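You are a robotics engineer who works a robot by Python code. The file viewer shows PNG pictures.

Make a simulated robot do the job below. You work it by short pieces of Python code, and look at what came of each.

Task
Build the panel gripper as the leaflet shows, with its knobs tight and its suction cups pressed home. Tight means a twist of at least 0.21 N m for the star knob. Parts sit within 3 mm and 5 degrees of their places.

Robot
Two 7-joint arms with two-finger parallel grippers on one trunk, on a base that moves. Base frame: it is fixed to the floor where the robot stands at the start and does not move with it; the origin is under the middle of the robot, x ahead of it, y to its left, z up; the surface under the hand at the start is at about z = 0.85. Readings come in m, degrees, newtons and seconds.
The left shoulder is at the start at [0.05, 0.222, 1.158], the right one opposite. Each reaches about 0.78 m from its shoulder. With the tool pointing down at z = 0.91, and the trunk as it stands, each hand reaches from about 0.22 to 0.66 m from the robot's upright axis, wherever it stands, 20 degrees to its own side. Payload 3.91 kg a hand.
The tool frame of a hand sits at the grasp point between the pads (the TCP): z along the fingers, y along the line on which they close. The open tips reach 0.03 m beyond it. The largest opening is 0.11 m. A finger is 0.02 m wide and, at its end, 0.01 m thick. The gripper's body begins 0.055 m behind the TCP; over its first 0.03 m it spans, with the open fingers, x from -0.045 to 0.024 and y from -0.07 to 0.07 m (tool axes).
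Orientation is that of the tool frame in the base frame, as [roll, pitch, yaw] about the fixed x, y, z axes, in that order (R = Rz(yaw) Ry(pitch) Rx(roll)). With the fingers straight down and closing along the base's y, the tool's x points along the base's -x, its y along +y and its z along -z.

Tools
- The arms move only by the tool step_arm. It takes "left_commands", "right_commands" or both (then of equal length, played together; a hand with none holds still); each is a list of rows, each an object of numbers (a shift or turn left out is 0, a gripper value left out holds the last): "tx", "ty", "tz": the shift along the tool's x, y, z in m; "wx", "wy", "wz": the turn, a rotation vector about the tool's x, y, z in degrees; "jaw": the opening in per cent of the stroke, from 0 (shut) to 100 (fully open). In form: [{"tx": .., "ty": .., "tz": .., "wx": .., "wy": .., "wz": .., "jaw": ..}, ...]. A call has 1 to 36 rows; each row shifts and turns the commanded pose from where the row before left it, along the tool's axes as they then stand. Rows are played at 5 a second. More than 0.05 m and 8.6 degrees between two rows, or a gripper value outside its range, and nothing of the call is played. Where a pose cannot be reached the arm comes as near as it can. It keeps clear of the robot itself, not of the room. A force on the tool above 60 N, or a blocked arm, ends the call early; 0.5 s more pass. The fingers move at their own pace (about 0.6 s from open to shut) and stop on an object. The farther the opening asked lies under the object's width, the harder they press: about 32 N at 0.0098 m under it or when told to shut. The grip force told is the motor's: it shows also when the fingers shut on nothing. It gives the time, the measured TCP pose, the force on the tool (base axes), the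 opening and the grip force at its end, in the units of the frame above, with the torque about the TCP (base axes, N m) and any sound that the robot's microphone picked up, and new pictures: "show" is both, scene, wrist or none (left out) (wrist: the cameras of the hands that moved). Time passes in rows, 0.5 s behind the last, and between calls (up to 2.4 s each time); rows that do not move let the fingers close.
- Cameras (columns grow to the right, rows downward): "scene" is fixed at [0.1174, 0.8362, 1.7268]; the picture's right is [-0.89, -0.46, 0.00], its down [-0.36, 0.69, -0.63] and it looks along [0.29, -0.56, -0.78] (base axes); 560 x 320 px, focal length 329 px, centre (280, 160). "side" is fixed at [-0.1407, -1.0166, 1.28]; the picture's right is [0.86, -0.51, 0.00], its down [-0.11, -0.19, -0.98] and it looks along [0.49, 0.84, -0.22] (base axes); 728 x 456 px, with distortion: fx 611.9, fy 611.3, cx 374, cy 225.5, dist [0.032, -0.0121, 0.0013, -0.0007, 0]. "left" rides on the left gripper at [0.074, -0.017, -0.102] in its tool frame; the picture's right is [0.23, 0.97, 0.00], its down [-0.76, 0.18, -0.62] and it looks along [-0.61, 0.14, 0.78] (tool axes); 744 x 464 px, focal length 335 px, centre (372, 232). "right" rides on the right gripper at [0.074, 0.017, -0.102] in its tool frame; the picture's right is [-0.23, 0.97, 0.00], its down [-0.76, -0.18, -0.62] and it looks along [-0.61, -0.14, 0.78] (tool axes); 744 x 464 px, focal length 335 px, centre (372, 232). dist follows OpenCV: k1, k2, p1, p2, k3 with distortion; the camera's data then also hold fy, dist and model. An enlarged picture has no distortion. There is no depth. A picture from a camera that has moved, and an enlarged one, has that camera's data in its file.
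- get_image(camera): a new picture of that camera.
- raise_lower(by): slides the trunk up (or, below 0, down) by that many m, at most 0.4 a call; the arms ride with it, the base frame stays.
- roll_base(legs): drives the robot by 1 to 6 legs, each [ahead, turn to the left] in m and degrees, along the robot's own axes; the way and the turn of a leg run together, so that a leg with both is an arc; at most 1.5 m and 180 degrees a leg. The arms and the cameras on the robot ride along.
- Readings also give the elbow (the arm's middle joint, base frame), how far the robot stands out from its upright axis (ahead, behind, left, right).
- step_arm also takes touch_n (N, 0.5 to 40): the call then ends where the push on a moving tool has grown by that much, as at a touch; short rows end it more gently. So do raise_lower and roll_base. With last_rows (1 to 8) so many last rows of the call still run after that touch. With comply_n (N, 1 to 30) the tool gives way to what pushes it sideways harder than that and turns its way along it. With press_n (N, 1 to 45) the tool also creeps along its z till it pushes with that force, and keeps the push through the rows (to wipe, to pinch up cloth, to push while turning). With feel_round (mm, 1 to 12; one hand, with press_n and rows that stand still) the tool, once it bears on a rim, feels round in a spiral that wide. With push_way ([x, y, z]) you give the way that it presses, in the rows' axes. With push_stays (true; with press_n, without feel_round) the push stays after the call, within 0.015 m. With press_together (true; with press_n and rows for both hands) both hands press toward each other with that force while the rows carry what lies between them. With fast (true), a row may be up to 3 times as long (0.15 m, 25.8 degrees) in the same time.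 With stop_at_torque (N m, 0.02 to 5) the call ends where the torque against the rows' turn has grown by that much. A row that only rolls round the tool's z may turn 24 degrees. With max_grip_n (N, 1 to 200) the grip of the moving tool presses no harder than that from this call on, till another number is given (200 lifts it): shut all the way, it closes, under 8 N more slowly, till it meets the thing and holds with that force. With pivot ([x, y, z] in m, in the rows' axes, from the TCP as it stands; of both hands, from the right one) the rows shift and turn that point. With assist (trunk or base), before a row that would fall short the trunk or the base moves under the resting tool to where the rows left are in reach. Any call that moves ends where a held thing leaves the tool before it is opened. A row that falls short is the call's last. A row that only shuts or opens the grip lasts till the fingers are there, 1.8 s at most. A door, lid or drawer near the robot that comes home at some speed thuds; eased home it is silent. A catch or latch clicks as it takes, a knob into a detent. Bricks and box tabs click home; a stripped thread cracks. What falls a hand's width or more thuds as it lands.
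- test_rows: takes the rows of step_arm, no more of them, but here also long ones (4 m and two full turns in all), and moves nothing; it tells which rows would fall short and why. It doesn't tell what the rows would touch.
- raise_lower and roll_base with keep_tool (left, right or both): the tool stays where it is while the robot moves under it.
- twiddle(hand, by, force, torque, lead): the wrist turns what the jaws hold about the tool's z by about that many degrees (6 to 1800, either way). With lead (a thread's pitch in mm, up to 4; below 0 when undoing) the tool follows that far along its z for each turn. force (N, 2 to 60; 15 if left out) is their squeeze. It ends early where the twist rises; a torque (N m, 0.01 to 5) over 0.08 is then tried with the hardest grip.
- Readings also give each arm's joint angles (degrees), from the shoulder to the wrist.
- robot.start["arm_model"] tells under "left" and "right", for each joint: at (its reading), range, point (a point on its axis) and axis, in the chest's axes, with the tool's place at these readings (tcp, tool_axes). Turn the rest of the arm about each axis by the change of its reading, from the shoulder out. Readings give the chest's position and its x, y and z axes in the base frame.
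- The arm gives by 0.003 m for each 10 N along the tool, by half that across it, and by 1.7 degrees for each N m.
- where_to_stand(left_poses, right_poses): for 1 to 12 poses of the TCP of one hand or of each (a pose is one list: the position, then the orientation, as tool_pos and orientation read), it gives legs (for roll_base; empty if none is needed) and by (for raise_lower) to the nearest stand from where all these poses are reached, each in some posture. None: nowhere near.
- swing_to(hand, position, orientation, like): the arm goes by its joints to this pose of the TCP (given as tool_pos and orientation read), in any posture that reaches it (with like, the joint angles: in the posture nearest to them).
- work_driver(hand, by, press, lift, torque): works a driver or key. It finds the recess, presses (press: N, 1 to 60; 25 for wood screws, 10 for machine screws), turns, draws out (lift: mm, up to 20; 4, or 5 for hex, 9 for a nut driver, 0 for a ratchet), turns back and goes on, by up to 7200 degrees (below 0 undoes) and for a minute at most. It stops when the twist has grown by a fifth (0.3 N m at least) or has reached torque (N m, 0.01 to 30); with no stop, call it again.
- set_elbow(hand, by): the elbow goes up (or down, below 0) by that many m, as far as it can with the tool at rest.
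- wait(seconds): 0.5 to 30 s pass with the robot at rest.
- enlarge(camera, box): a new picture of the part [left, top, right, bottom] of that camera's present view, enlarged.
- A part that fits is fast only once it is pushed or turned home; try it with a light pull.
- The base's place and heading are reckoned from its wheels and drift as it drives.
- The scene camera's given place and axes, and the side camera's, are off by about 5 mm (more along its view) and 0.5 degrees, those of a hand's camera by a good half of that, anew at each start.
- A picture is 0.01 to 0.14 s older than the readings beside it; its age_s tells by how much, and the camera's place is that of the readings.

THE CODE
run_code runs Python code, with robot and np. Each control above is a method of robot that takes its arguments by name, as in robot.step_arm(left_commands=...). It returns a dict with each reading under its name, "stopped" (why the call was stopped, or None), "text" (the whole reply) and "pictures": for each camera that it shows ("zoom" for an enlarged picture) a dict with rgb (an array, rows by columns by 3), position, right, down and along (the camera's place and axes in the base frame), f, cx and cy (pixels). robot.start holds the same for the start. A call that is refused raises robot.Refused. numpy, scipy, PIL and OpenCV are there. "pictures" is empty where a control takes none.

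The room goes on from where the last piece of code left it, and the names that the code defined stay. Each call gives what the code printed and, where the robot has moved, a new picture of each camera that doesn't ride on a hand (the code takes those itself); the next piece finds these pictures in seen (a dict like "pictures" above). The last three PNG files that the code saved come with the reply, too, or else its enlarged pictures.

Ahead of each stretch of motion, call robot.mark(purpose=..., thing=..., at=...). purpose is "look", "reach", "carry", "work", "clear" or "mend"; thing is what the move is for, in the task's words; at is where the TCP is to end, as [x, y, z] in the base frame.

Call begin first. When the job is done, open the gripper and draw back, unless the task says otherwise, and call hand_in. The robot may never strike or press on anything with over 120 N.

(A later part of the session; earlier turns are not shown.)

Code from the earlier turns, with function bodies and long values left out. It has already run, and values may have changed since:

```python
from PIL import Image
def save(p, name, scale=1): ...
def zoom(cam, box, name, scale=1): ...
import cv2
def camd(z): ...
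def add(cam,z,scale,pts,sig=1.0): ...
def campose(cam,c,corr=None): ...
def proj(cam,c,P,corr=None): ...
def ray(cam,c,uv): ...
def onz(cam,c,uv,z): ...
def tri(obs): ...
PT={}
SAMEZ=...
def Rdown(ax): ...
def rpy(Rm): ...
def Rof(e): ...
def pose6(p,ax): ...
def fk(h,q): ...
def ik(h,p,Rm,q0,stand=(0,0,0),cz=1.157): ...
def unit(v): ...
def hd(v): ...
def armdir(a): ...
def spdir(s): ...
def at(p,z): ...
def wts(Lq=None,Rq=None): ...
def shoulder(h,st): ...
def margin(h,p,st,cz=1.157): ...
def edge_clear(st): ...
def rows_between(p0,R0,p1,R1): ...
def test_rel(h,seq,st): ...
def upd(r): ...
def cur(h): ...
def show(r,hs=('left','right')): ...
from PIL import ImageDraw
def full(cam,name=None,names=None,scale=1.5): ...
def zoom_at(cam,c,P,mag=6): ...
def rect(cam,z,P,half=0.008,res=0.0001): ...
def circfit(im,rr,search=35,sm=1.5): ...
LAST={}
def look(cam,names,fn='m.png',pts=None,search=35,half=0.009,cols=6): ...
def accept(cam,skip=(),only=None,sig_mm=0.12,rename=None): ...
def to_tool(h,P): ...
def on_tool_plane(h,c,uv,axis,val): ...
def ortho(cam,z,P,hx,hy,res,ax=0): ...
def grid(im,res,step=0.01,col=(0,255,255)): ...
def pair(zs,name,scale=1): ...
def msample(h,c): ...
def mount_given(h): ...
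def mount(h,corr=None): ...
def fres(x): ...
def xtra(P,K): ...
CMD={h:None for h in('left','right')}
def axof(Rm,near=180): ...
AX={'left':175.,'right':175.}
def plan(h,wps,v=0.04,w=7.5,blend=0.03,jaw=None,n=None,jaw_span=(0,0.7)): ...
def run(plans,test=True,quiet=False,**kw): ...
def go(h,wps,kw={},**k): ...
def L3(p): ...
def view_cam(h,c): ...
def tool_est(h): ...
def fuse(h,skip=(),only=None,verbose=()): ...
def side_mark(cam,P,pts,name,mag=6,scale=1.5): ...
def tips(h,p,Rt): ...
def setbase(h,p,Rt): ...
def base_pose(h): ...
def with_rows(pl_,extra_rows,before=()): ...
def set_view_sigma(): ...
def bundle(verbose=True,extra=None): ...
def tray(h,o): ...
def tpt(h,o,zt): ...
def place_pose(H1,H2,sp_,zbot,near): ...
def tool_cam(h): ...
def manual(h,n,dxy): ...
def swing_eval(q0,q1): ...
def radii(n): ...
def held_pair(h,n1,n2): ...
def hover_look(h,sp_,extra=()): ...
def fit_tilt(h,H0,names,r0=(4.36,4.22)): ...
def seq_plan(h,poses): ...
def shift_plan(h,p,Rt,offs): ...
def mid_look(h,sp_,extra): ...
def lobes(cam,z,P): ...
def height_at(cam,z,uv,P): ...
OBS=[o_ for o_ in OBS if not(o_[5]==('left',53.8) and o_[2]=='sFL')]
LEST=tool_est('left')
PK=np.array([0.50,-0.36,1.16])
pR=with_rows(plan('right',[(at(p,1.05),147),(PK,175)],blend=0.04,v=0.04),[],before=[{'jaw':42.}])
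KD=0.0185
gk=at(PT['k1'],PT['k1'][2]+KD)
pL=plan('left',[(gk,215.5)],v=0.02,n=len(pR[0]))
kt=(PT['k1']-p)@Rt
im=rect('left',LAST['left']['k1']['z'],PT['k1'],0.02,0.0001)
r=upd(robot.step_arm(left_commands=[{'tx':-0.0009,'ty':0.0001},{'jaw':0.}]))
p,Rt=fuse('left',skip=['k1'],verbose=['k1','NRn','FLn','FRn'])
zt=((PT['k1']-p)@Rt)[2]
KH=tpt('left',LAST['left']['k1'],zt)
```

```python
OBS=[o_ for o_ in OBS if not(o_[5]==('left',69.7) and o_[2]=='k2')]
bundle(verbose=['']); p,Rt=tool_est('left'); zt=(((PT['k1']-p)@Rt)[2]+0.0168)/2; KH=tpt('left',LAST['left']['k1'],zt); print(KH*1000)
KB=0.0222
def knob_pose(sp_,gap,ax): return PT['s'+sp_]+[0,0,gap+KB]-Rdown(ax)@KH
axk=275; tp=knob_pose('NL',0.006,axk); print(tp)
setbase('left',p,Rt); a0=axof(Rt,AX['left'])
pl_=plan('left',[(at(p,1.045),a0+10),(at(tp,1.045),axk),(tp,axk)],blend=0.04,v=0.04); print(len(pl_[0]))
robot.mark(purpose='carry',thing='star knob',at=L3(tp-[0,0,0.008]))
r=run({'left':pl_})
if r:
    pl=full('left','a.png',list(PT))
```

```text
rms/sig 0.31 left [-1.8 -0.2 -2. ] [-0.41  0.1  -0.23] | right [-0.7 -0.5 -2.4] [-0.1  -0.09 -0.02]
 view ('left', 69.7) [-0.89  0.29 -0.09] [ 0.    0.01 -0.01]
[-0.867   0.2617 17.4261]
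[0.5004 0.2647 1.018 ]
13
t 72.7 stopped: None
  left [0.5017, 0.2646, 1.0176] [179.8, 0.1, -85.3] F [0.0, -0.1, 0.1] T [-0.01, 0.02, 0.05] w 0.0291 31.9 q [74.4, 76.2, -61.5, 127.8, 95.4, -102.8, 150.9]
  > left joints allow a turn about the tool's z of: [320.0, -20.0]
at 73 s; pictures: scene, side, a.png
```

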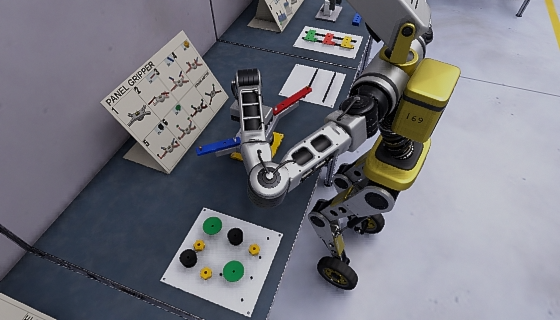

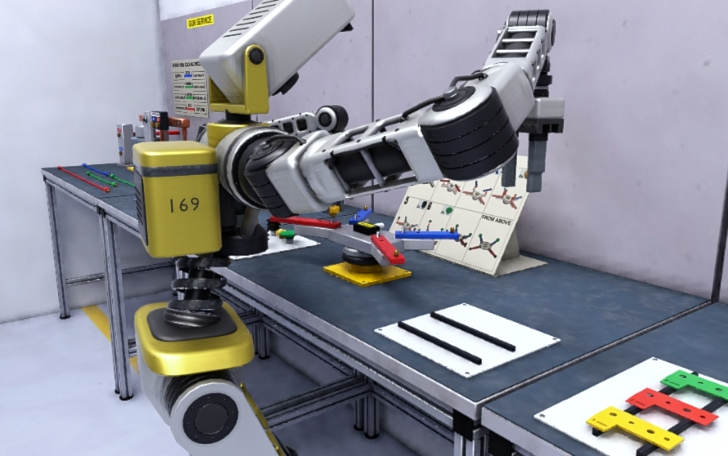

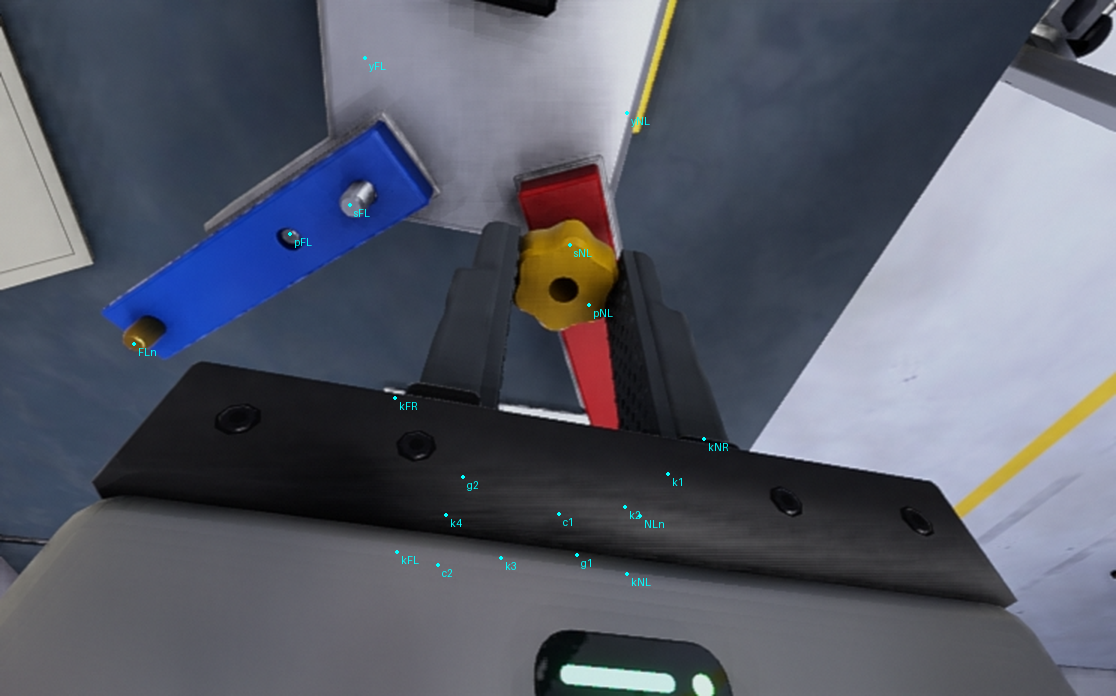

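```python
def knob_look(sp_,feats,kn):
    p,Rt=tool_cam('left'); pts={n:PT[n] for n in feats}; pts[kn]=p+Rt@KH
    o=look('left',list(pts),'b.png',pts=pts); print('knob in tool',tpt('left',o[kn],KH[2])*1000)
def side_close(P,pts,name,half=0.03):
    c=camd(robot.get_image(camera='side')['pictures']['side']); z=zoom_at('side',c,P)
    a=unit(np.cross((P-c['position'])*[1,1,0],[0,0,1.])); res=0.0001; g=np.arange(-half,half,res); A,B=np.meshgrid(g,-g)
    uv=proj('side',camd(z),P+A[...,None]*a+B[...,None]*np.array([0,0,1.])).astype(np.float32)
    im=cv2.remap(z['rgb'],uv[...,0],uv[...,1],cv2.INTER_CUBIC); t=grid((255*(im/255.)**0.7).astype(np.uint8),res,0.005); d=ImageDraw.Draw(t)
    for Q in pts:
        u,v=((Q-P)@a+half)/res,(half-(Q-P)[2])/res; d.ellipse([u-2,v-2,u+2,v+2],fill=(0,255,0))
    t.save(name); return a
knob_look('NL',['sFL','pFL','FLn'],'k1')
p,Rt=fuse('left',only=['sFL','FLn'],verbose=['sNL'])
kb=p+Rt@(KH+[0,0,KB]); print('stud - knob bottom',(PT['sNL']-kb)*1000)
print(side_close(PT['sNL'],[kb,p+Rt@KH],'a.png'))
```

```text
sFL d [-0.5   0.75] r 3.0 s 4.0
pFL d [-0.23  1.02] r 2.68 s 5.93
FLn d [0.1  0.17] r 3.45 s 3.37
k1 d [-0.08  0.02] r 4.38 s 5.22
knob in tool [-0.8979  0.3344 17.4261]
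rms/sig 0.31 left [-1.8 -0.2 -2.1] [-0.41  0.1  -0.23] | right [-0.8 -0.5 -2.4] [-0.1  -0.09 -0.03]
 view ('left', 72.7) [ 0.56 -0.38 -0.5 ] [-0.02  0.01  0.01]
sNL [0.5    0.2655 0.9724]
tool est [0.5029 0.265  1.0171] [179.81   0.04 -85.33] read [0.5017 0.2646 1.0176] cmd [0.5004 0.2647 1.018 ]
stud - knob bottom [-2.4586 -0.3288 -5.0446]
[ 0.8945 -0.447   0.    ]
at 73 s; pictures: b.png, a.png
```

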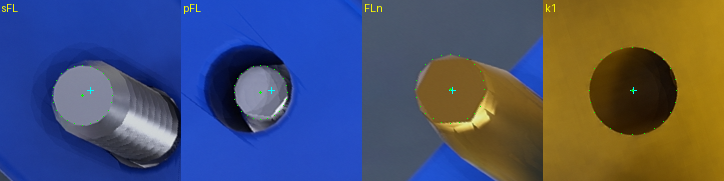

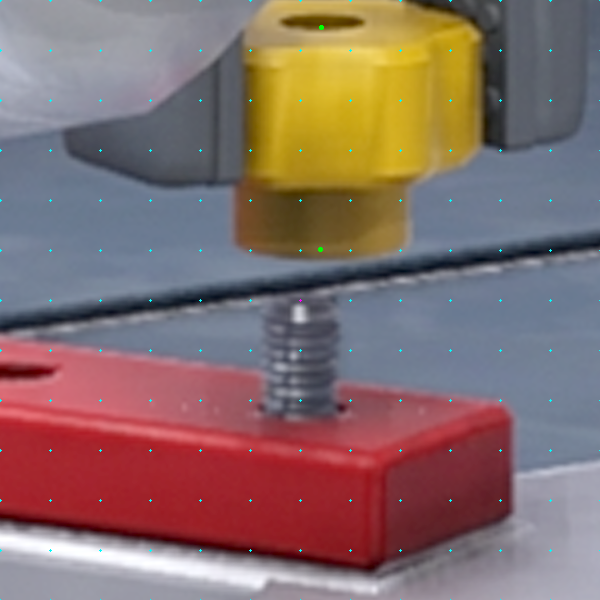

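```python
setbase('left',p,Rt); d=PT['sNL']-kb; d[2]=-0.003
r=run({'left':shift_plan('left',p,Rt,[d*[.7,.7,.5],d])})
knob_look('NL',['sFL','pFL','FLn'],'k1')
p,Rt=fuse('left',only=['sFL','pFL','FLn'],verbose=['sNL'])
kb=p+Rt@(KH+[0,0,KB]); print('stud - knob bottom',(PT['sNL']-kb)*1000)
print(side_close(PT['sNL'],[kb,p+Rt@KH],'a.png'))
```

```text
t 73.4 stopped: None
  left [0.5002, 0.264, 1.0131] [179.8, 0.0, -84.8] F [-0.3, 0.3, 1.3] T [0.02, -0.01, -0.03] w 0.0291 31.9 q [73.8, 76.7, -61.8, 128.6, 95.1, -102.1, 151.6]
  > left joints allow a turn about the tool's z of: [320.0, -20.0]
sFL d [-0.55 -0.28] r 2.98 s 4.17
pFL d [-0.45 -0.15] r 2.65 s 5.54
FLn d [-1.48 -1.22] r 3.72 s 3.38
k1 d [-0.05  0.02] r 4.38 s 4.95
knob in tool [-0.8964  0.3092 17.4261]
rms/sig 0.31 left [-1.8 -0.2 -2.1] [-0.42  0.1  -0.23] | right [-0.8 -0.5 -2.4] [-0.1  -0.09 -0.02]
 view ('left', 73.4) [ 0.2  -0.22  0.77] [ 0.02 -0.03 -0.03]
sNL [0.5    0.2655 0.9724]
tool est [0.5001 0.2645 1.0132] [179.78  -0.09 -84.77] read [0.5002 0.264  1.0131] cmd [0.5005 0.2647 1.0141]
stud - knob bottom [ 0.3568  0.2946 -1.1642]
[ 0.8945 -0.447   0.    ]
at 73 s; pictures: scene, side, b.png, a.png
```

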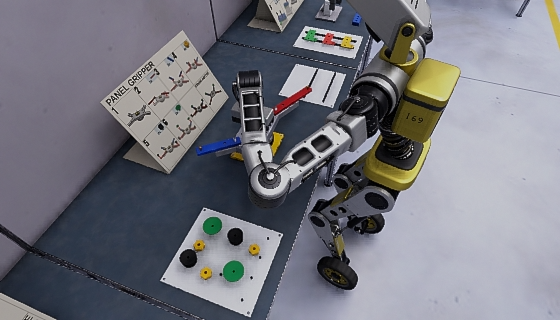

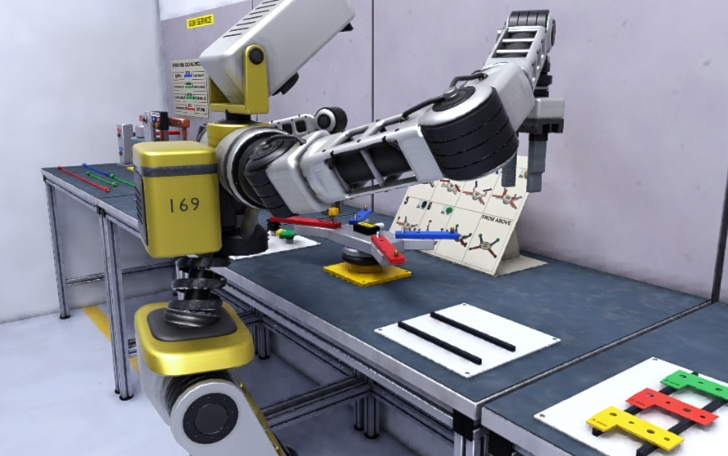

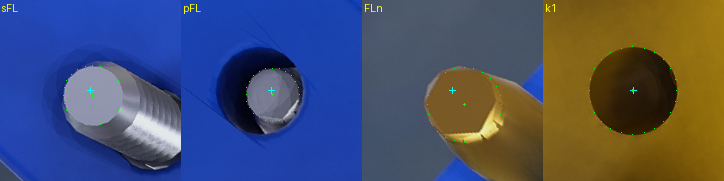

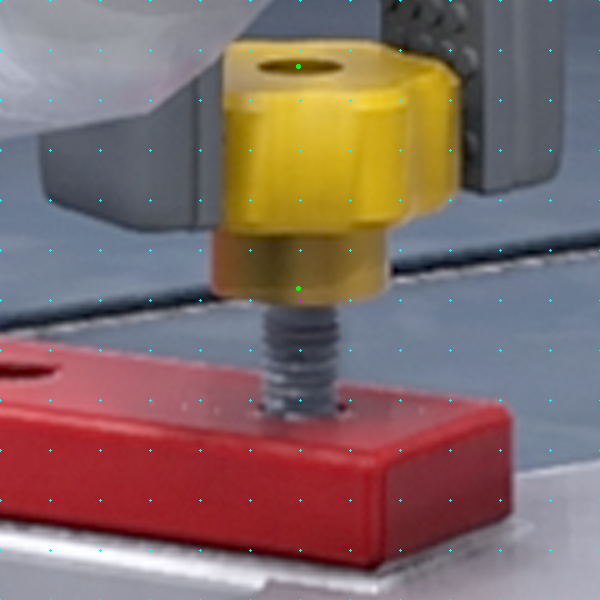

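```python
robot.mark(purpose='work',thing='star knob',at=L3(knob_pose('NL',-0.0103,275)))
d=(PT['sNL']-kb)@Rt
r=upd(robot.step_arm(left_commands=[{'tx':float(d[0]),'ty':float(d[1]),'tz':0.001}]+[{}]*4,press_n=5)); print(r['text']); CMD['left']=None
side_close(PT['sNL'],[],'a.png')
```

```text
clock: 74.6
left_tool_pos: [0.4992, 0.2652, 1.0064]
left_orientation: [-179.9, 0.1, -84.8]
left_wrist_force: [-0.4, 0.4, 5.5]
left_mean force: [0.35, -0.23, 0.59]
left_torque: [0.03, 0.03, -0.02]
left_grip_width: 0.0291
left_grip_force: 31.8
left_joint angles: [72.7, 77.1, -62.3, 128.8, 93.9, -100.8, 151.3]
left_elbow: [0.3273, 0.4891, 1.1418]
right_tool_pos: [0.4977, -0.3602, 1.1605]
right_orientation: [-179.7, -0.2, 175.3]
right_wrist_force: [-0.4, 0.2, 0.9]
right_mean force: [-0.11, 0.06, 0.3]
right_torque: [-0.02, 0.0, -0.01]
right_grip_width: 0.0467
right_grip_force: 0.1
right_joint angles: [121.8, 65.4, -91.2, 103.7, -69.5, 113.6, -137.6]
right_elbow: [0.2779, -0.5062, 1.228]
left joints allow a turn about the tool's z of: [320.0, -20.0]
trunk travel left (down, up): [-0.399, 0.084]
robot x, y, heading: [0.1497, -0.0076, -4.7]
stands out: [0.425, 0.293, 0.574, 0.547]
chest position: [0.1502, -0.0068, 1.1562]
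chest axes: [[0.9964, -0.0849, 0.0003], [0.0849, 0.9964, 0.0003], [-0.0003, -0.0003, 1.0]]
at 75 s; pictures: scene, side, a.png
```

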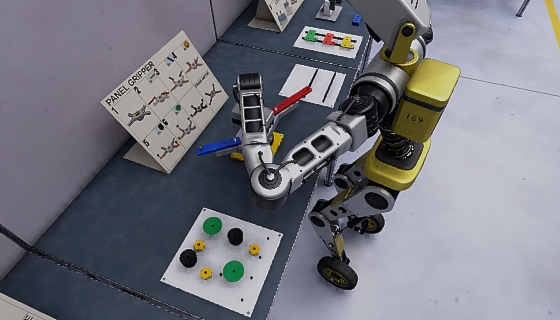

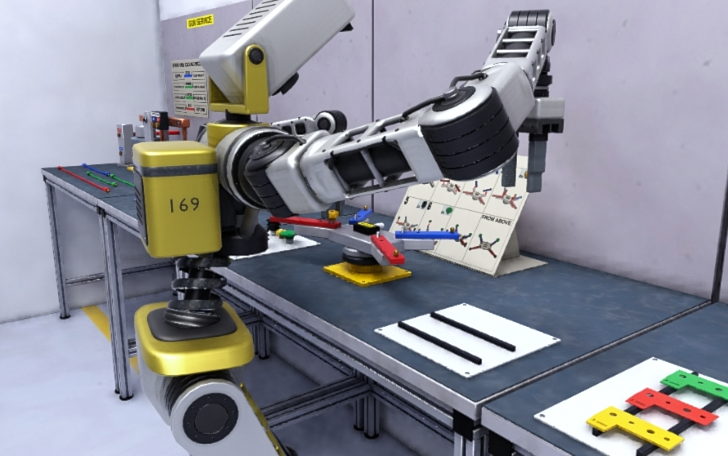

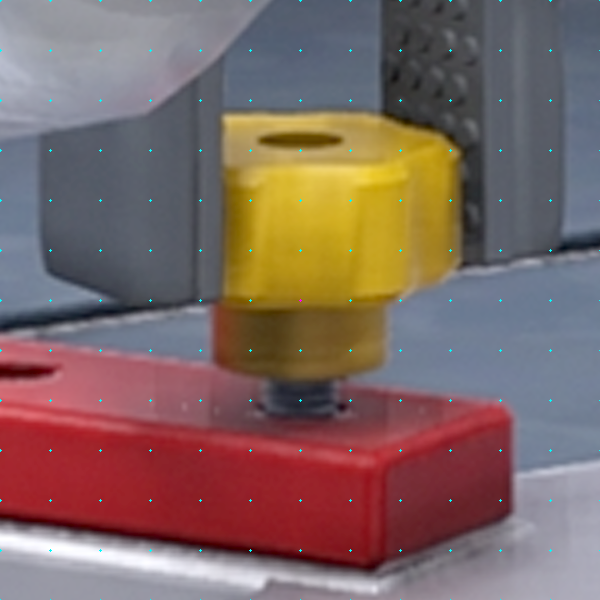

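```python
def turn_rows(n,step=24.): return [{'wz':step} for _ in range(n)]
piv=[float(KH[0]),0.0,0.0]
try:
    r=upd(robot.step_arm(left_commands=turn_rows(13,23.5),press_n=4,stop_at_torque=0.25,pivot=piv))
except robot.Refused as ex:
    print(ex); r=None
if r:
    show(r,['left']); print([l for l in r['text'].split('\n') if not l.startswith(('left_','right_'))])
    side_close(PT['sNL'],[],'a.png'); pl=full('left','b.png',list(PT))
```

```text
t 78.0 stopped: None
  left [0.5009, 0.2646, 1.0038] [-179.9, -0.1, -30.3] F [0.4, -0.4, 2.9] T [-0.05, 0.02, 0.06] w 0.0291 31.7 q [63.3, 75.6, -52.0, 128.9, 92.4, -103.5, -154.1]
['clock: 78.0', "left joints allow a turn about the tool's z of: [10.0, -320.0]", 'trunk travel left (down, up): [-0.399, 0.084]', 'robot x, y, heading: [0.1497, -0.0076, -4.7]', 'stands out: [0.425, 0.293, 0.574, 0.547]', 'chest position: [0.1504, -0.0067, 1.156]', 'chest axes: [[0.9964, -0.0849, 0.0001], [0.0849, 0.9964, 0.0002], [-0.0001, -0.0002, 1.0]]']
at 78 s; pictures: scene, side, a.png, b.png
```

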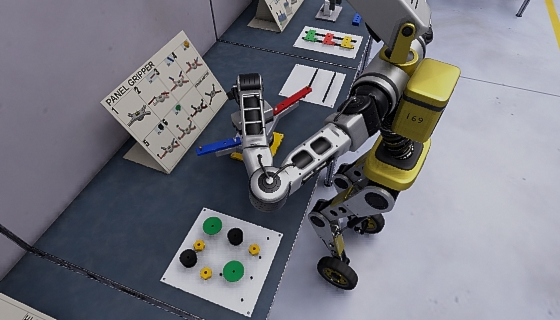

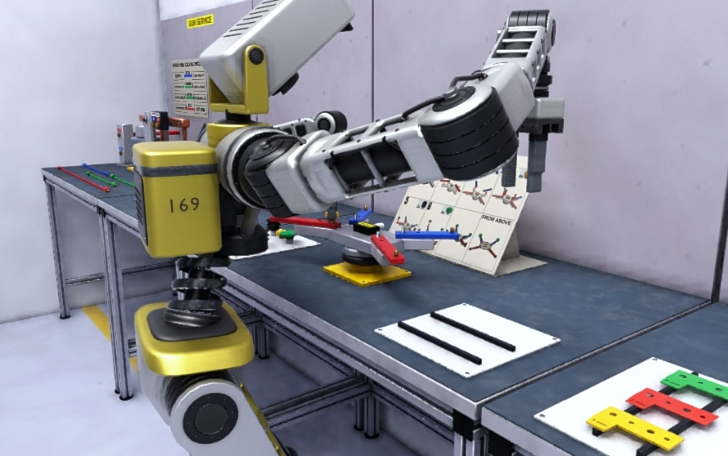

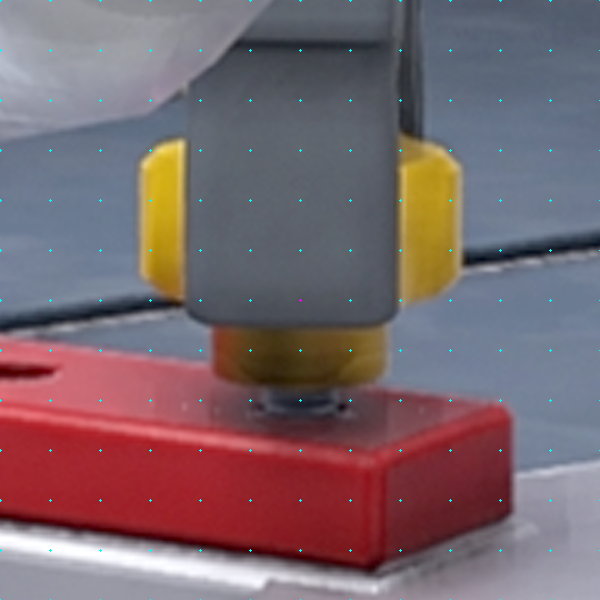

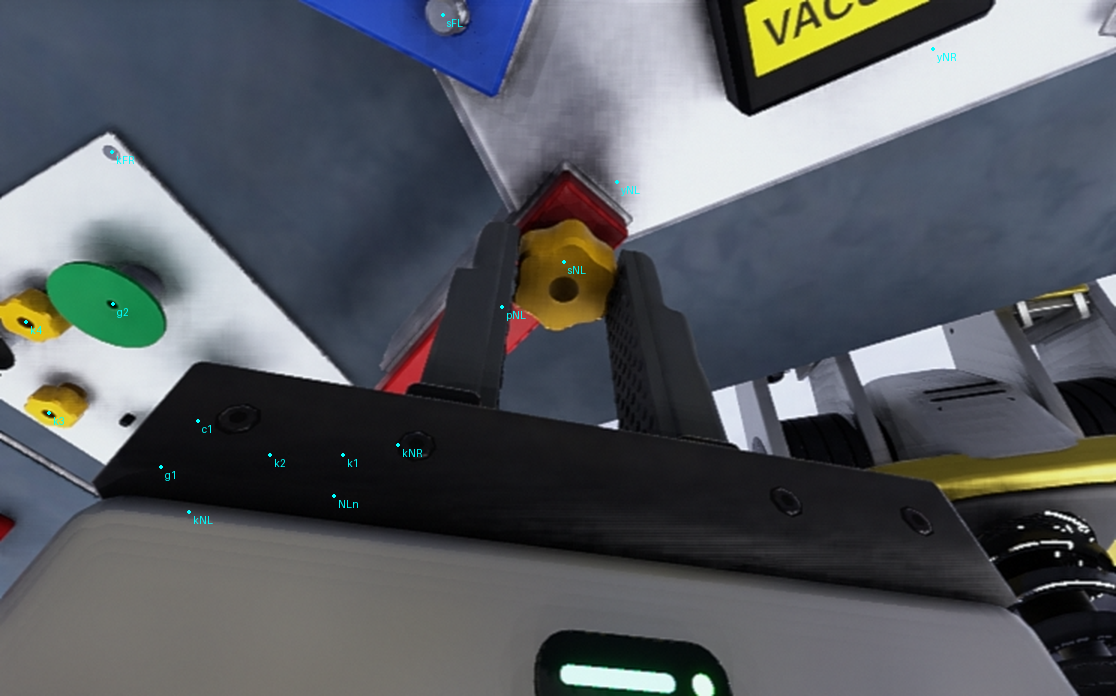

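```python
def wind_back(n=13,deg=300.,jaw=34.):
    rows=[{'jaw':jaw,'tx':float(KH[0])}]+[{'wz':-deg/n} for _ in range(n)]
    return upd(robot.step_arm(left_commands=rows))
r=wind_back(); show(r,['left'])
r=upd(robot.twiddle(hand='left',by=1300,force=20,torque=0.32,lead=1.25)); show(r,['left']); print([l for l in r['text'].split('\n') if not l.startswith(('left_','right_'))])
print([k for k in r if k not in robot.start])
side_close(PT['sNL'],[],'a.png'); pl=full('left','b.png',list(PT))
```

```text
t 81.5 stopped: None
  left [0.4992, 0.266, 1.0026] [-180.0, -0.1, -90.0] F [0.0, -0.4, 0.7] T [0.0, 0.02, 0.0] w 0.0371 0.1 q [66.5, 76.5, -55.5, 128.9, 93.2, -102.3, 145.9]
t 148.0 stopped: the twist at the wrist rose to the torque asked for
  left [0.5, 0.2653, 0.9971] [-180.0, 0.1, 70.2] F [0.3, 0.0, 0.6] T [-0.02, 0.0, 0.01] w 0.0455 0.1 q [47.8, 71.9, -35.4, 129.0, 89.2, -108.1, -53.8]
['clock: 148.0', 'trunk travel left (down, up): [-0.398, 0.085]', 'robot x, y, heading: [0.1497, -0.0076, -4.7]', 'stands out: [0.425, 0.293, 0.572, 0.547]', 'chest position: [0.1505, -0.0067, 1.1549]', 'chest axes: [[0.9964, -0.085, 0.0], [0.085, 0.9964, 0.0], [0.0, 0.0, 1.0]]', 'fingers rolled: 1141.0', 'strokes: 8', 'stopped: the twist at the wrist rose to the torque asked for']
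['left_mean force', 'right_mean force', 'fingers rolled', 'strokes']
at 148 s; pictures: scene, side, a.png, b.png
```

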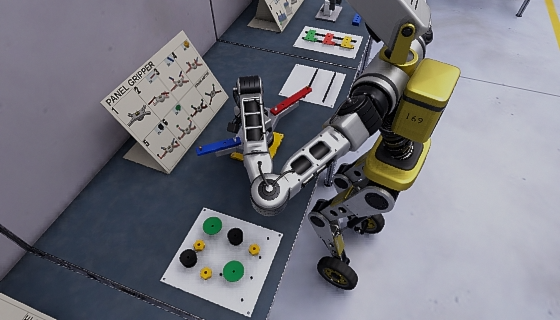

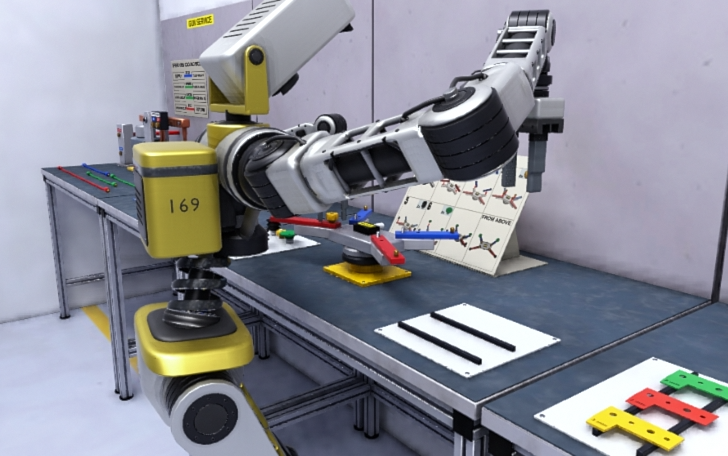

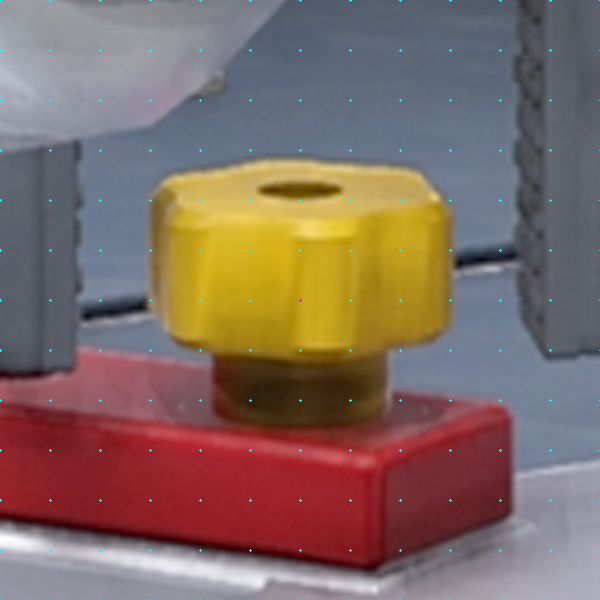

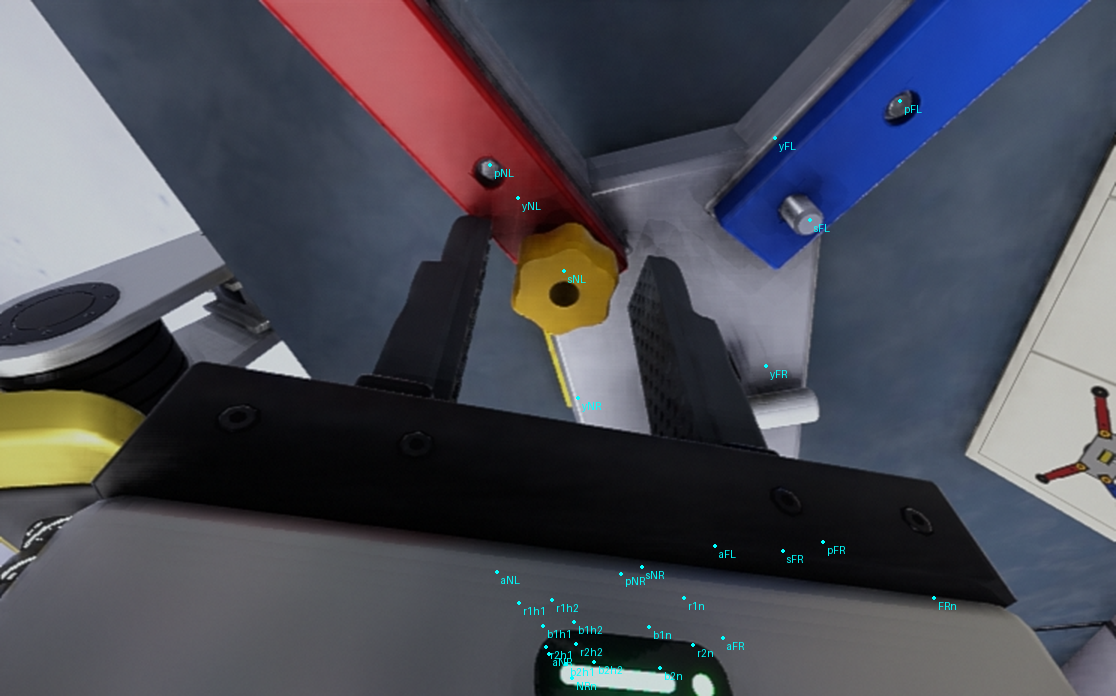

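```python
ZK=PT['sNL'][2]+0.011
PT['k5']=at(PT['sNL'],ZK); SAMEZ.append(['k5','k6','k7','k8'])
AX['left']=70.; CMD['left']=None
o=look('left',['k5','sFL','pFL','pNL'],'c.png'); p,Rt=fuse('left',skip=['pNL'],verbose=['k5','sNL']); setbase('left',p,Rt)
def to_knob(kn,ax,zh=0.935,jaw=0.042):
    p,Rt=base_pose('left'); a0=axof(Rt,AX['left']); gk=at(PT[kn],zh)
    robot.mark(purpose='reach',thing='star knob',at=L3(at(gk,PT[kn][2]+KD)))
    return go('left',[(at(p,1.045),a0),(at(gk,1.045),ax-0.12*(ax-a0)),(gk,ax)],blend=0.035,jaw=jaw,jaw_span=(0.3,0.7),w=8)
r=to_knob('k2',164)
if r:
    pl=full('left','a.png',list(PT)); o=look('left',['k2','c1','g1','kNR','kNL'],'b.png')
```

```text
k5 d [-0.1 -1.4] r 4.4 s 4.76
sFL d [ 0.35 -1.43] r 3.0 s 4.41
pFL d [ 0.52 -1.5 ] r 2.75 s 5.42
pNL d [-0.15 -1.5 ] r 2.5 s 5.44
rms/sig 0.31 left [-1.8 -0.4 -2.1] [-0.42  0.09 -0.23] | right [-0.8 -0.4 -2.4] [-0.1  -0.09 -0.02]
 view ('left', 148.0) [-0.11  0.9  -0.38] [0.   0.01 0.03]
k5 [ 0.2544 -2.4312 -3.1839]
sNL [0.5    0.2654 0.9724]
tool est [0.4996 0.266  0.9979] [179.93   0.12  70.21] read [0.5    0.2653 0.9971] cmd None
t 151.6 stopped: None
  left [0.3584, 0.5294, 0.9344] [180.0, 0.1, 164.2] F [-0.2, -0.5, -0.4] T [0.0, 0.01, -0.03] w 0.0421 0.0 q [53.9, 127.6, -81.9, 114.8, 101.8, -62.1, -25.1]
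  > left joints allow a turn about the tool's z of: [140.0, -240.0]
k2 d [-0.28 -0.67] r 4.38 s 4.45
c1 d [ 0.2 -0.7] r 3.0 s 3.27
g1 d [-0.02 -0.2 ] r 2.95 s 5.77
kNR d [-0.78 -1.  ] r 3.85 s 5.49
at 152 s; pictures: scene, side, c.png, a.png, b.png
```

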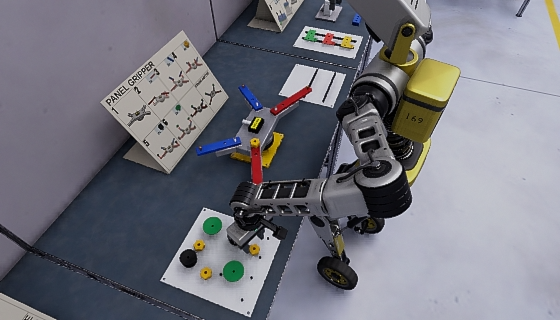

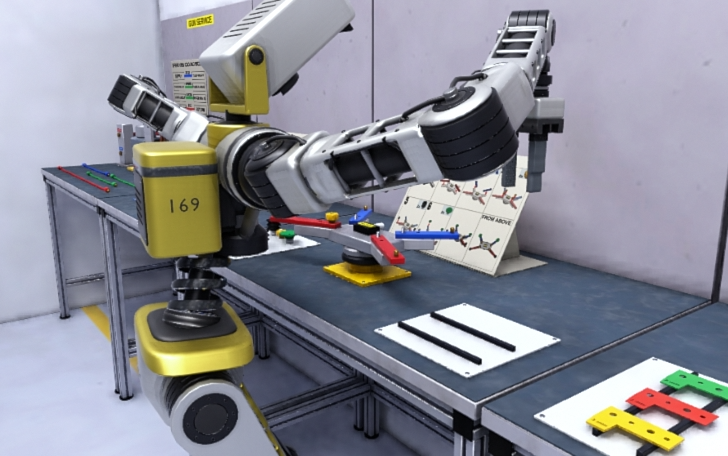

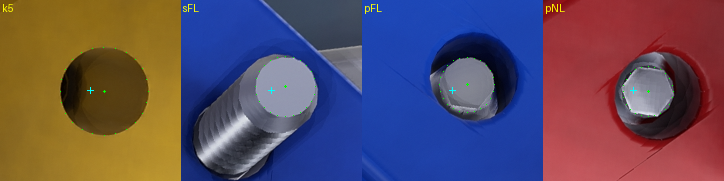

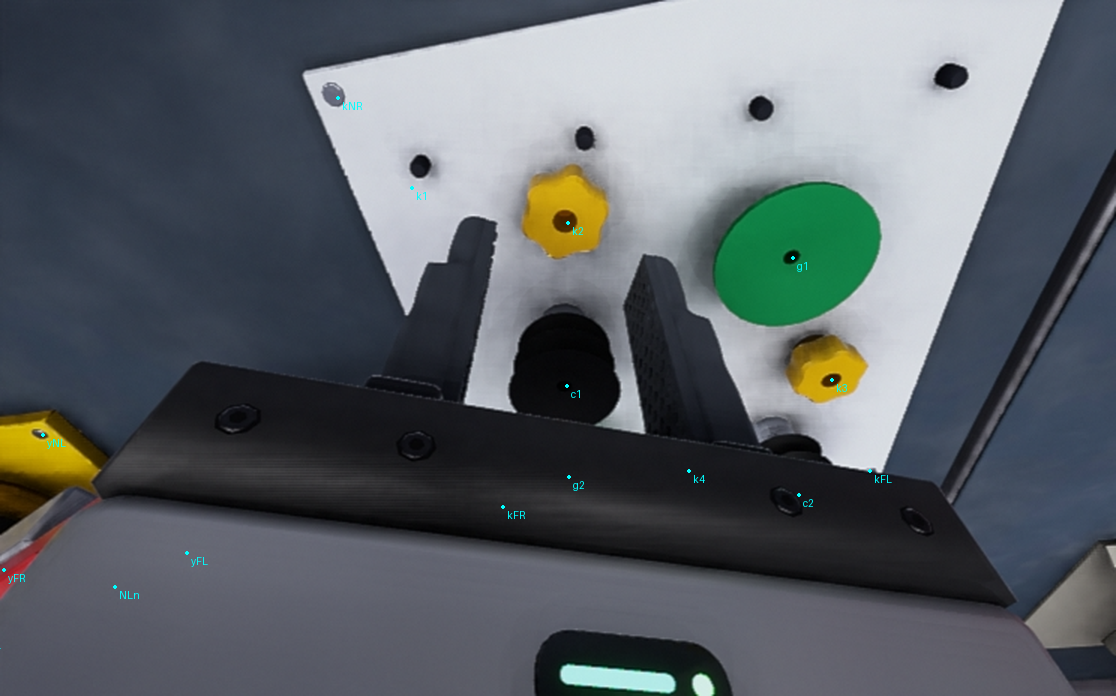

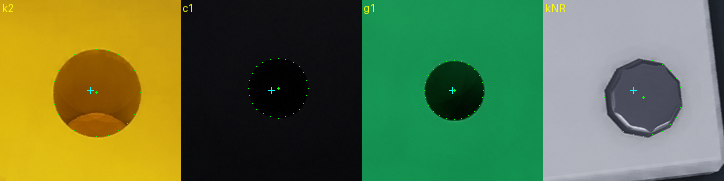

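```python
SAMEZ.pop(); PT['k5']=at(PT['sNL'],ZK)
LL=LAST['left']; o=look('scene',['k5'],'c.png'); accept('scene',sig_mm=0.15)
def grip_knob(kn,ax,feats,only=None):
    global KH
    p,Rt=fuse('left',only=only,verbose=[kn,'k5']); setbase('left',p,Rt)
    gk=at(PT[kn],PT[kn][2]+KD)
    r=run({'left':with_rows(plan('left',[(gk,ax)],v=0.02),[{},{'jaw':0.}])})
    o=look('left',[kn]+feats,'b.png'); pl=full('left','a.png',list(PT))
grip_knob('k2',164,['g1','kNR','k3'])
```

```text
k5 d [ 0.07 -0.1 ] r 4.25 s 4.81
rms/sig 0.31 left [-1.7 -0.4 -2.1] [-0.42  0.1  -0.24] | right [-0.8 -0.4 -2.4] [-0.11 -0.09 -0.03]
 view ('left', 151.6) [ 0.59  0.49 -0.85] [-0.01 -0.02  0.06]
k2 [0.358  0.5298 0.8757]
k5 [0.4997 0.2658 0.984 ]
tool est [0.3587 0.5289 0.9346] [179.92   0.16 164.18] read [0.3584 0.5294 0.9344] cmd [0.3581 0.5299 0.935 ]
t 153.4 stopped: None
  left [0.356, 0.5313, 0.8955] [-179.8, -0.1, 164.1] F [0.0, 0.1, 0.2] T [-0.02, -0.01, -0.02] w 0.029 32.2 q [52.9, 123.7, -88.0, 112.9, 98.8, -55.7, -24.4]
  > left joints allow a turn about the tool's z of: [140.0, -200.0]
k2 d [2.85 1.5 ] r 4.42 s 3.79
g1 d [2.67 1.33] r 2.98 s 5.57
kNR d [ 1.78 -0.48] r 3.9 s 5.36
k3 d [3.57 1.77] r 4.4 s 5.12
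at 153 s; pictures: scene, side, c.png, b.png, a.png
```

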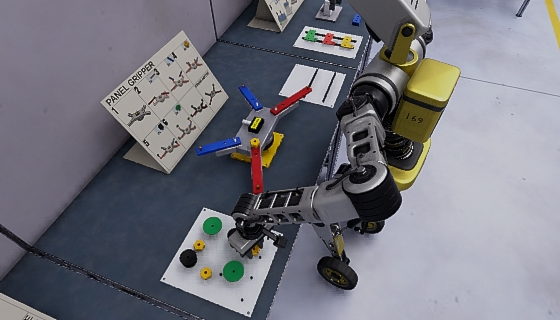

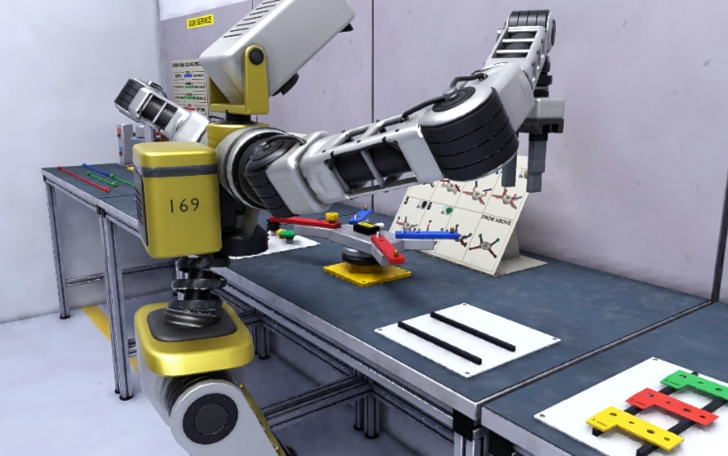

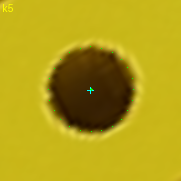

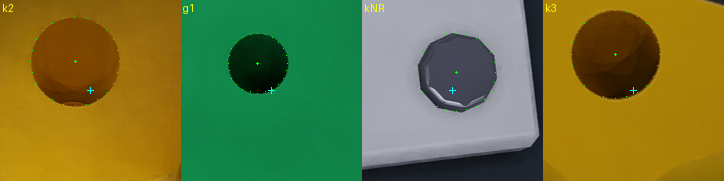

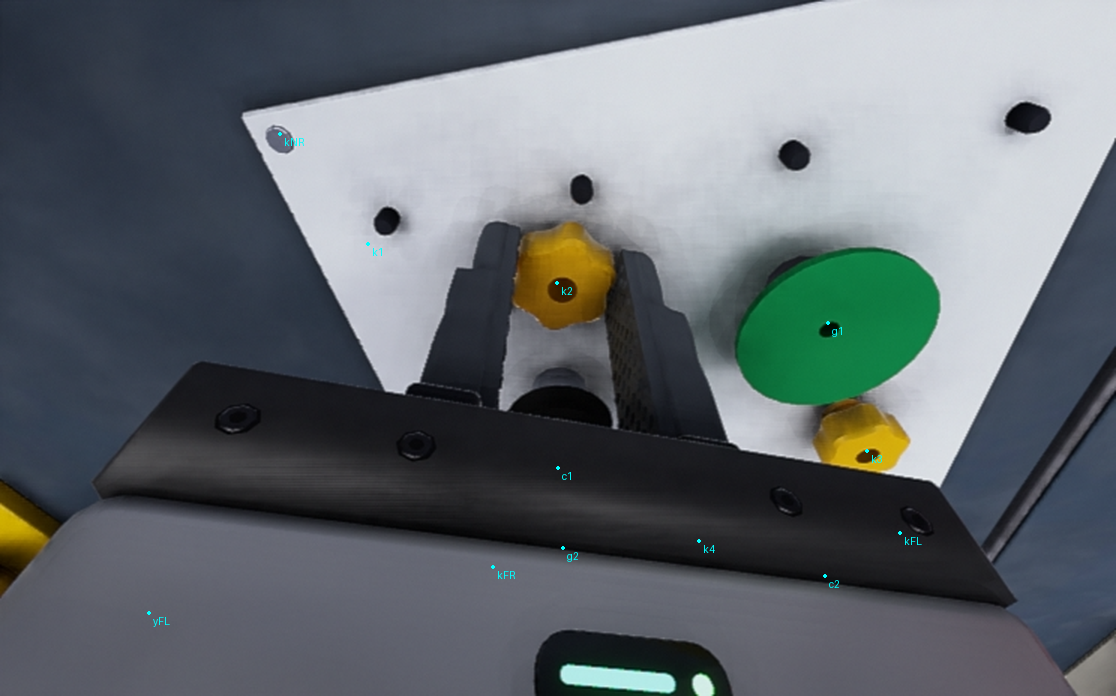

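```python
def carry_knob(kn,sp_,axk,skip=(),gap=0.006):
    global KH
    p,Rt=fuse('left',skip=[kn]+list(skip),verbose=[kn]); zt=((PT[kn]-p)@Rt)[2]; KH=tpt('left',LAST['left'][kn],zt); print('knob in tool',KH*1000)
    tp=knob_pose(sp_,gap,axk); setbase('left',p,Rt); a0=axof(Rt,AX['left'])
    pl_=plan('left',[(at(p,1.048),a0+0.2*(axk-a0)),(at(tp,1.048),axk),(tp,axk)],blend=0.04,v=0.04,w=8); print(len(pl_[0]))
    robot.mark(purpose='carry',thing='star knob',at=L3(tp-[0,0,gap+0.006]))
    return run({'left':pl_})
r=carry_knob('k2','FL',280)
if r: pl=full('left','a.png',list(PT)); knob_look('FL',['k5','pNL','FLn','kFR'],'k2')
```

```text
rms/sig 0.31 left [-1.8 -0.5 -2.1] [-0.42  0.08 -0.23] | right [-0.8 -0.4 -2.4] [-0.11 -0.1  -0.02]
 view ('left', 153.4) [-1.11 -0.28 -1.41] [-0.03  0.03  0.01]
k2 [0.3582 0.5298 0.8758]
tool est [0.3564 0.5315 0.8952] [-179.78   -0.05  164.02] read [0.356  0.5313 0.8955] cmd [0.358  0.5298 0.8942]
knob in tool [-2.3767  0.348  19.4304]
18
t 157.5 stopped: None
  left [0.571, 0.269, 1.0197] [179.9, -0.1, -80.1] F [0.4, 0.4, 0.3] T [-0.04, 0.02, 0.02] w 0.029 31.6 q [-28.6, 132.5, 19.3, 111.9, 121.1, -63.9, 137.1]
  > left joints allow a turn about the tool's z of: [320.0, -40.0]
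k5 d [-1.4 -0.5] r 4.38 s 5.85
pNL d [-2.45  0.62] r 2.5 s 5.7
FLn d [-1.1   1.45] r 3.68 s 3.82
kFR d [0.48 0.65] r 3.68 s 1.46
k2 d [0.08 0.12] r 4.38 s 5.78
knob in tool [-2.4872  0.2527 19.4304]
at 157 s; pictures: scene, side, a.png, b.png
```

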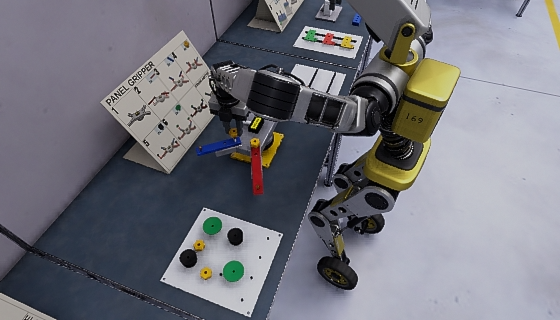

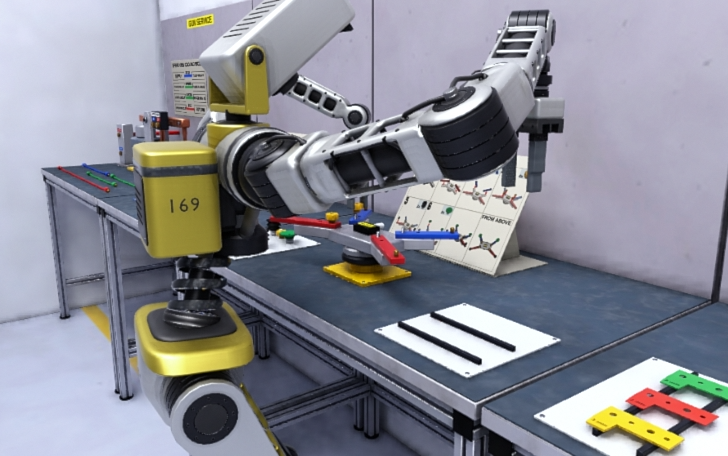

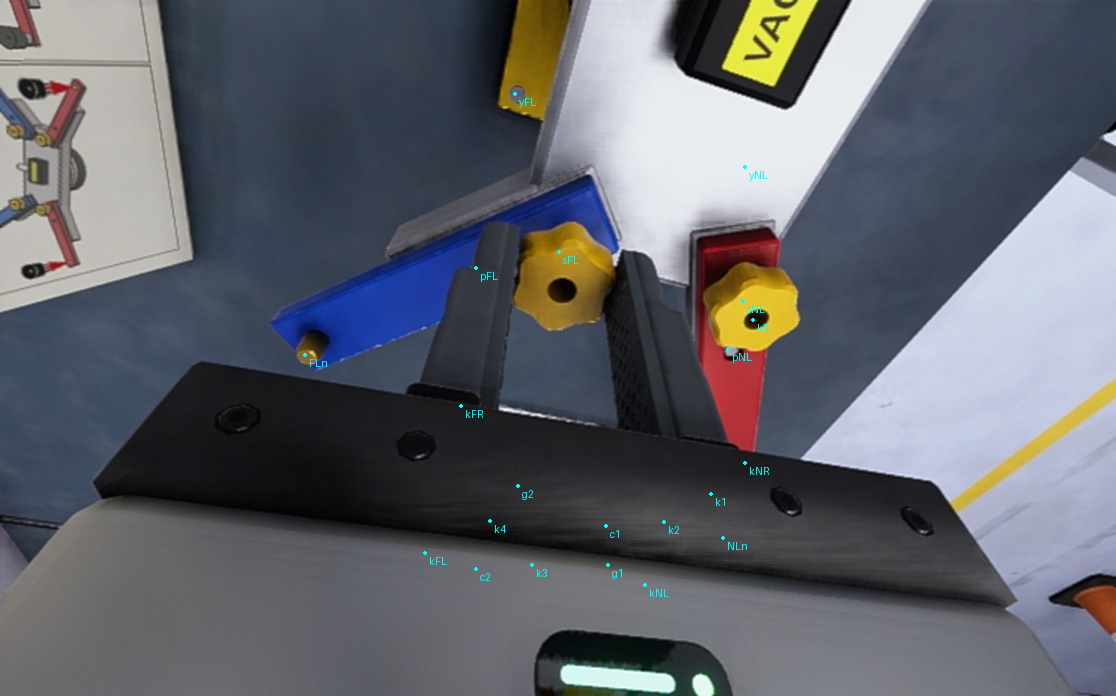

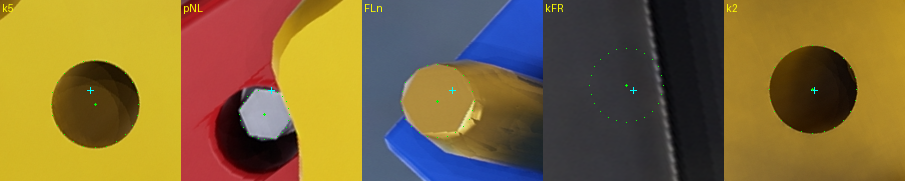

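```python
def vclose(cam,P,pts,half=0.03):
    c=camd(robot.get_image(camera=cam)['pictures'][cam]); z=zoom_at(cam,c,P)
    a=unit(np.cross((P-c['position'])*[1,1,0],[0,0,1.])); res=0.0001; g=np.arange(-half,half,res); A,B=np.meshgrid(g,-g)
    dv=unit(P-c['position']); up=np.cross(a,dv) if cam=='scene' else np.array([0,0,1.])
    uv=proj(cam,camd(z),P+A[...,None]*a+B[...,None]*up).astype(np.float32)
    im=cv2.remap(z['rgb'],uv[...,0],uv[...,1],cv2.INTER_CUBIC); t=grid((255*(im/255.)**0.7).astype(np.uint8),res,0.005); d=ImageDraw.Draw(t)
    for Q in pts:
        u,v=((Q-P)@a+half)/res,(half-(Q-P)@up)/res; d.ellipse([u-2,v-2,u+2,v+2],fill=(0,255,0))
    return np.asarray(t),a
def both_close(P,pts,name='a.png',half=0.028):
    (a,ua),(b,ub)=vclose('side',P,pts,half),vclose('scene',P,pts,half); Image.fromarray(np.concatenate([a,b],1)).save(name); return ua,ub
def knob_off(sp_,only):
    p,Rt=fuse('left',only=only,verbose=['s'+sp_,'k5']); kb=p+Rt@(KH+[0,0,KB]); d=PT['s'+sp_]-kb; print('stud - knob bottom',d*1000)
    print(both_close(PT['s'+sp_],[kb,p+Rt@KH])); return p,Rt,d
KH=tpt('left',LAST['left']['k2'],KH[2])
knob_look('FL',['k5','pNL','FLn','yFL'],'k2')
p,Rt,d=knob_off('FL',['k5','pNL','FLn','yFL'])
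```

```text
k5 d [-1.4 -0.5] r 4.38 s 5.91
pNL d [-2.45  0.62] r 2.5 s 5.63
FLn d [-1.1   1.45] r 3.68 s 3.83
yFL d [-1.38 -0.12] r 3.52 s 5.4
k2 d [0. 0.] r 4.38 s 5.77
knob in tool [-2.4872  0.2527 19.4304]
rms/sig 0.31 left [-1.8 -0.5 -2. ] [-0.42  0.08 -0.23] | right [-0.8 -0.4 -2.4] [-0.11 -0.09 -0.02]
 view ('left', 157.5) [ 1.24  0.07 -1.13] [-0.02 -0.01 -0.04]
k5 [0.5    0.2652 0.9833]
sFL [0.5694 0.2737 0.9726]
tool est [0.5715 0.2685 1.0196] [179.88  -0.04 -80.17] read [0.571  0.269  1.0197] cmd [0.5702 0.2714 1.0201]
stud - knob bottom [-1.3279  2.7642 -5.3767]
(array([ 0.8761, -0.4822,  0.    ]), array([-0.7795, -0.6264,  0.    ]))
at 157 s; pictures: b.png, a.png
```

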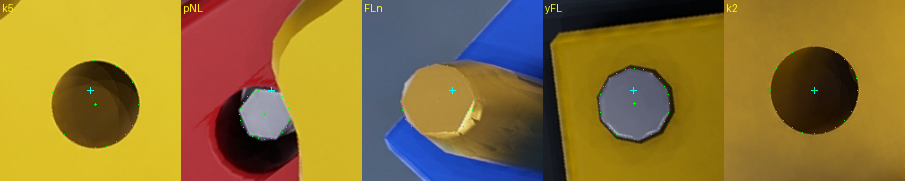

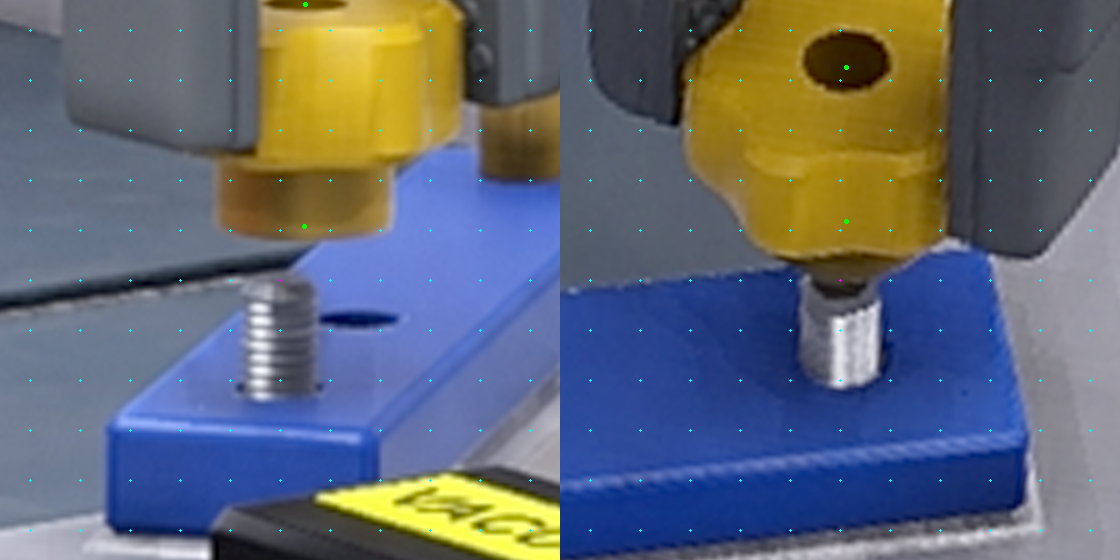

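```python
def centre(p,Rt,d,gap=0.0025):
    setbase('left',p,Rt); d=d.copy(); d[2]=min(0,d[2]+gap)
    return run({'left':shift_plan('left',p,Rt,[d*[.7,.7,.5],d])})
r=centre(p,Rt,d)
knob_look('FL',['k5','pNL','FLn','yFL'],'k2')
p,Rt,d=knob_off('FL',['k5','FLn','yFL'])
```

```text
t 158.3 stopped: None
  left [0.5698, 0.2704, 1.0177] [179.8, 0.0, -80.2] F [-0.1, 0.0, 0.2] T [0.0, 0.01, -0.01] w 0.029 32.1 q [-28.5, 132.2, 18.8, 112.2, 120.7, -63.6, 137.1]
  > left joints allow a turn about the tool's z of: [310.0, -40.0]
k5 d [ 0.28 -0.78] r 4.32 s 5.98
pNL d [ 0.22 -0.83] r 2.48 s 5.66
FLn d [-0.3  -0.85] r 3.62 s 3.83
yFL d [-0.08 -0.57] r 3.5 s 5.36
k2 d [0.03 0.  ] r 4.38 s 5.43
knob in tool [-2.4829  0.2281 19.4304]
rms/sig 0.31 left [-1.8 -0.5 -2.1] [-0.42  0.08 -0.23] | right [-0.8 -0.4 -2.4] [-0.11 -0.09 -0.02]
 view ('left', 158.3) [0.11 0.43 0.41] [ 0.    0.01 -0.02]
k5 [0.5    0.2651 0.9832]
sFL [0.5694 0.2737 0.9726]
tool est [0.5702 0.2705 1.0165] [179.86   0.02 -80.23] read [0.5698 0.2704 1.0177] cmd [0.5702 0.2713 1.0167]
stud - knob bottom [ 0.0204  0.7212 -2.2828]
(array([ 0.8761, -0.4822,  0.    ]), array([-0.7795, -0.6264,  0.    ]))
at 158 s; pictures: scene, side, b.png, a.png
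```

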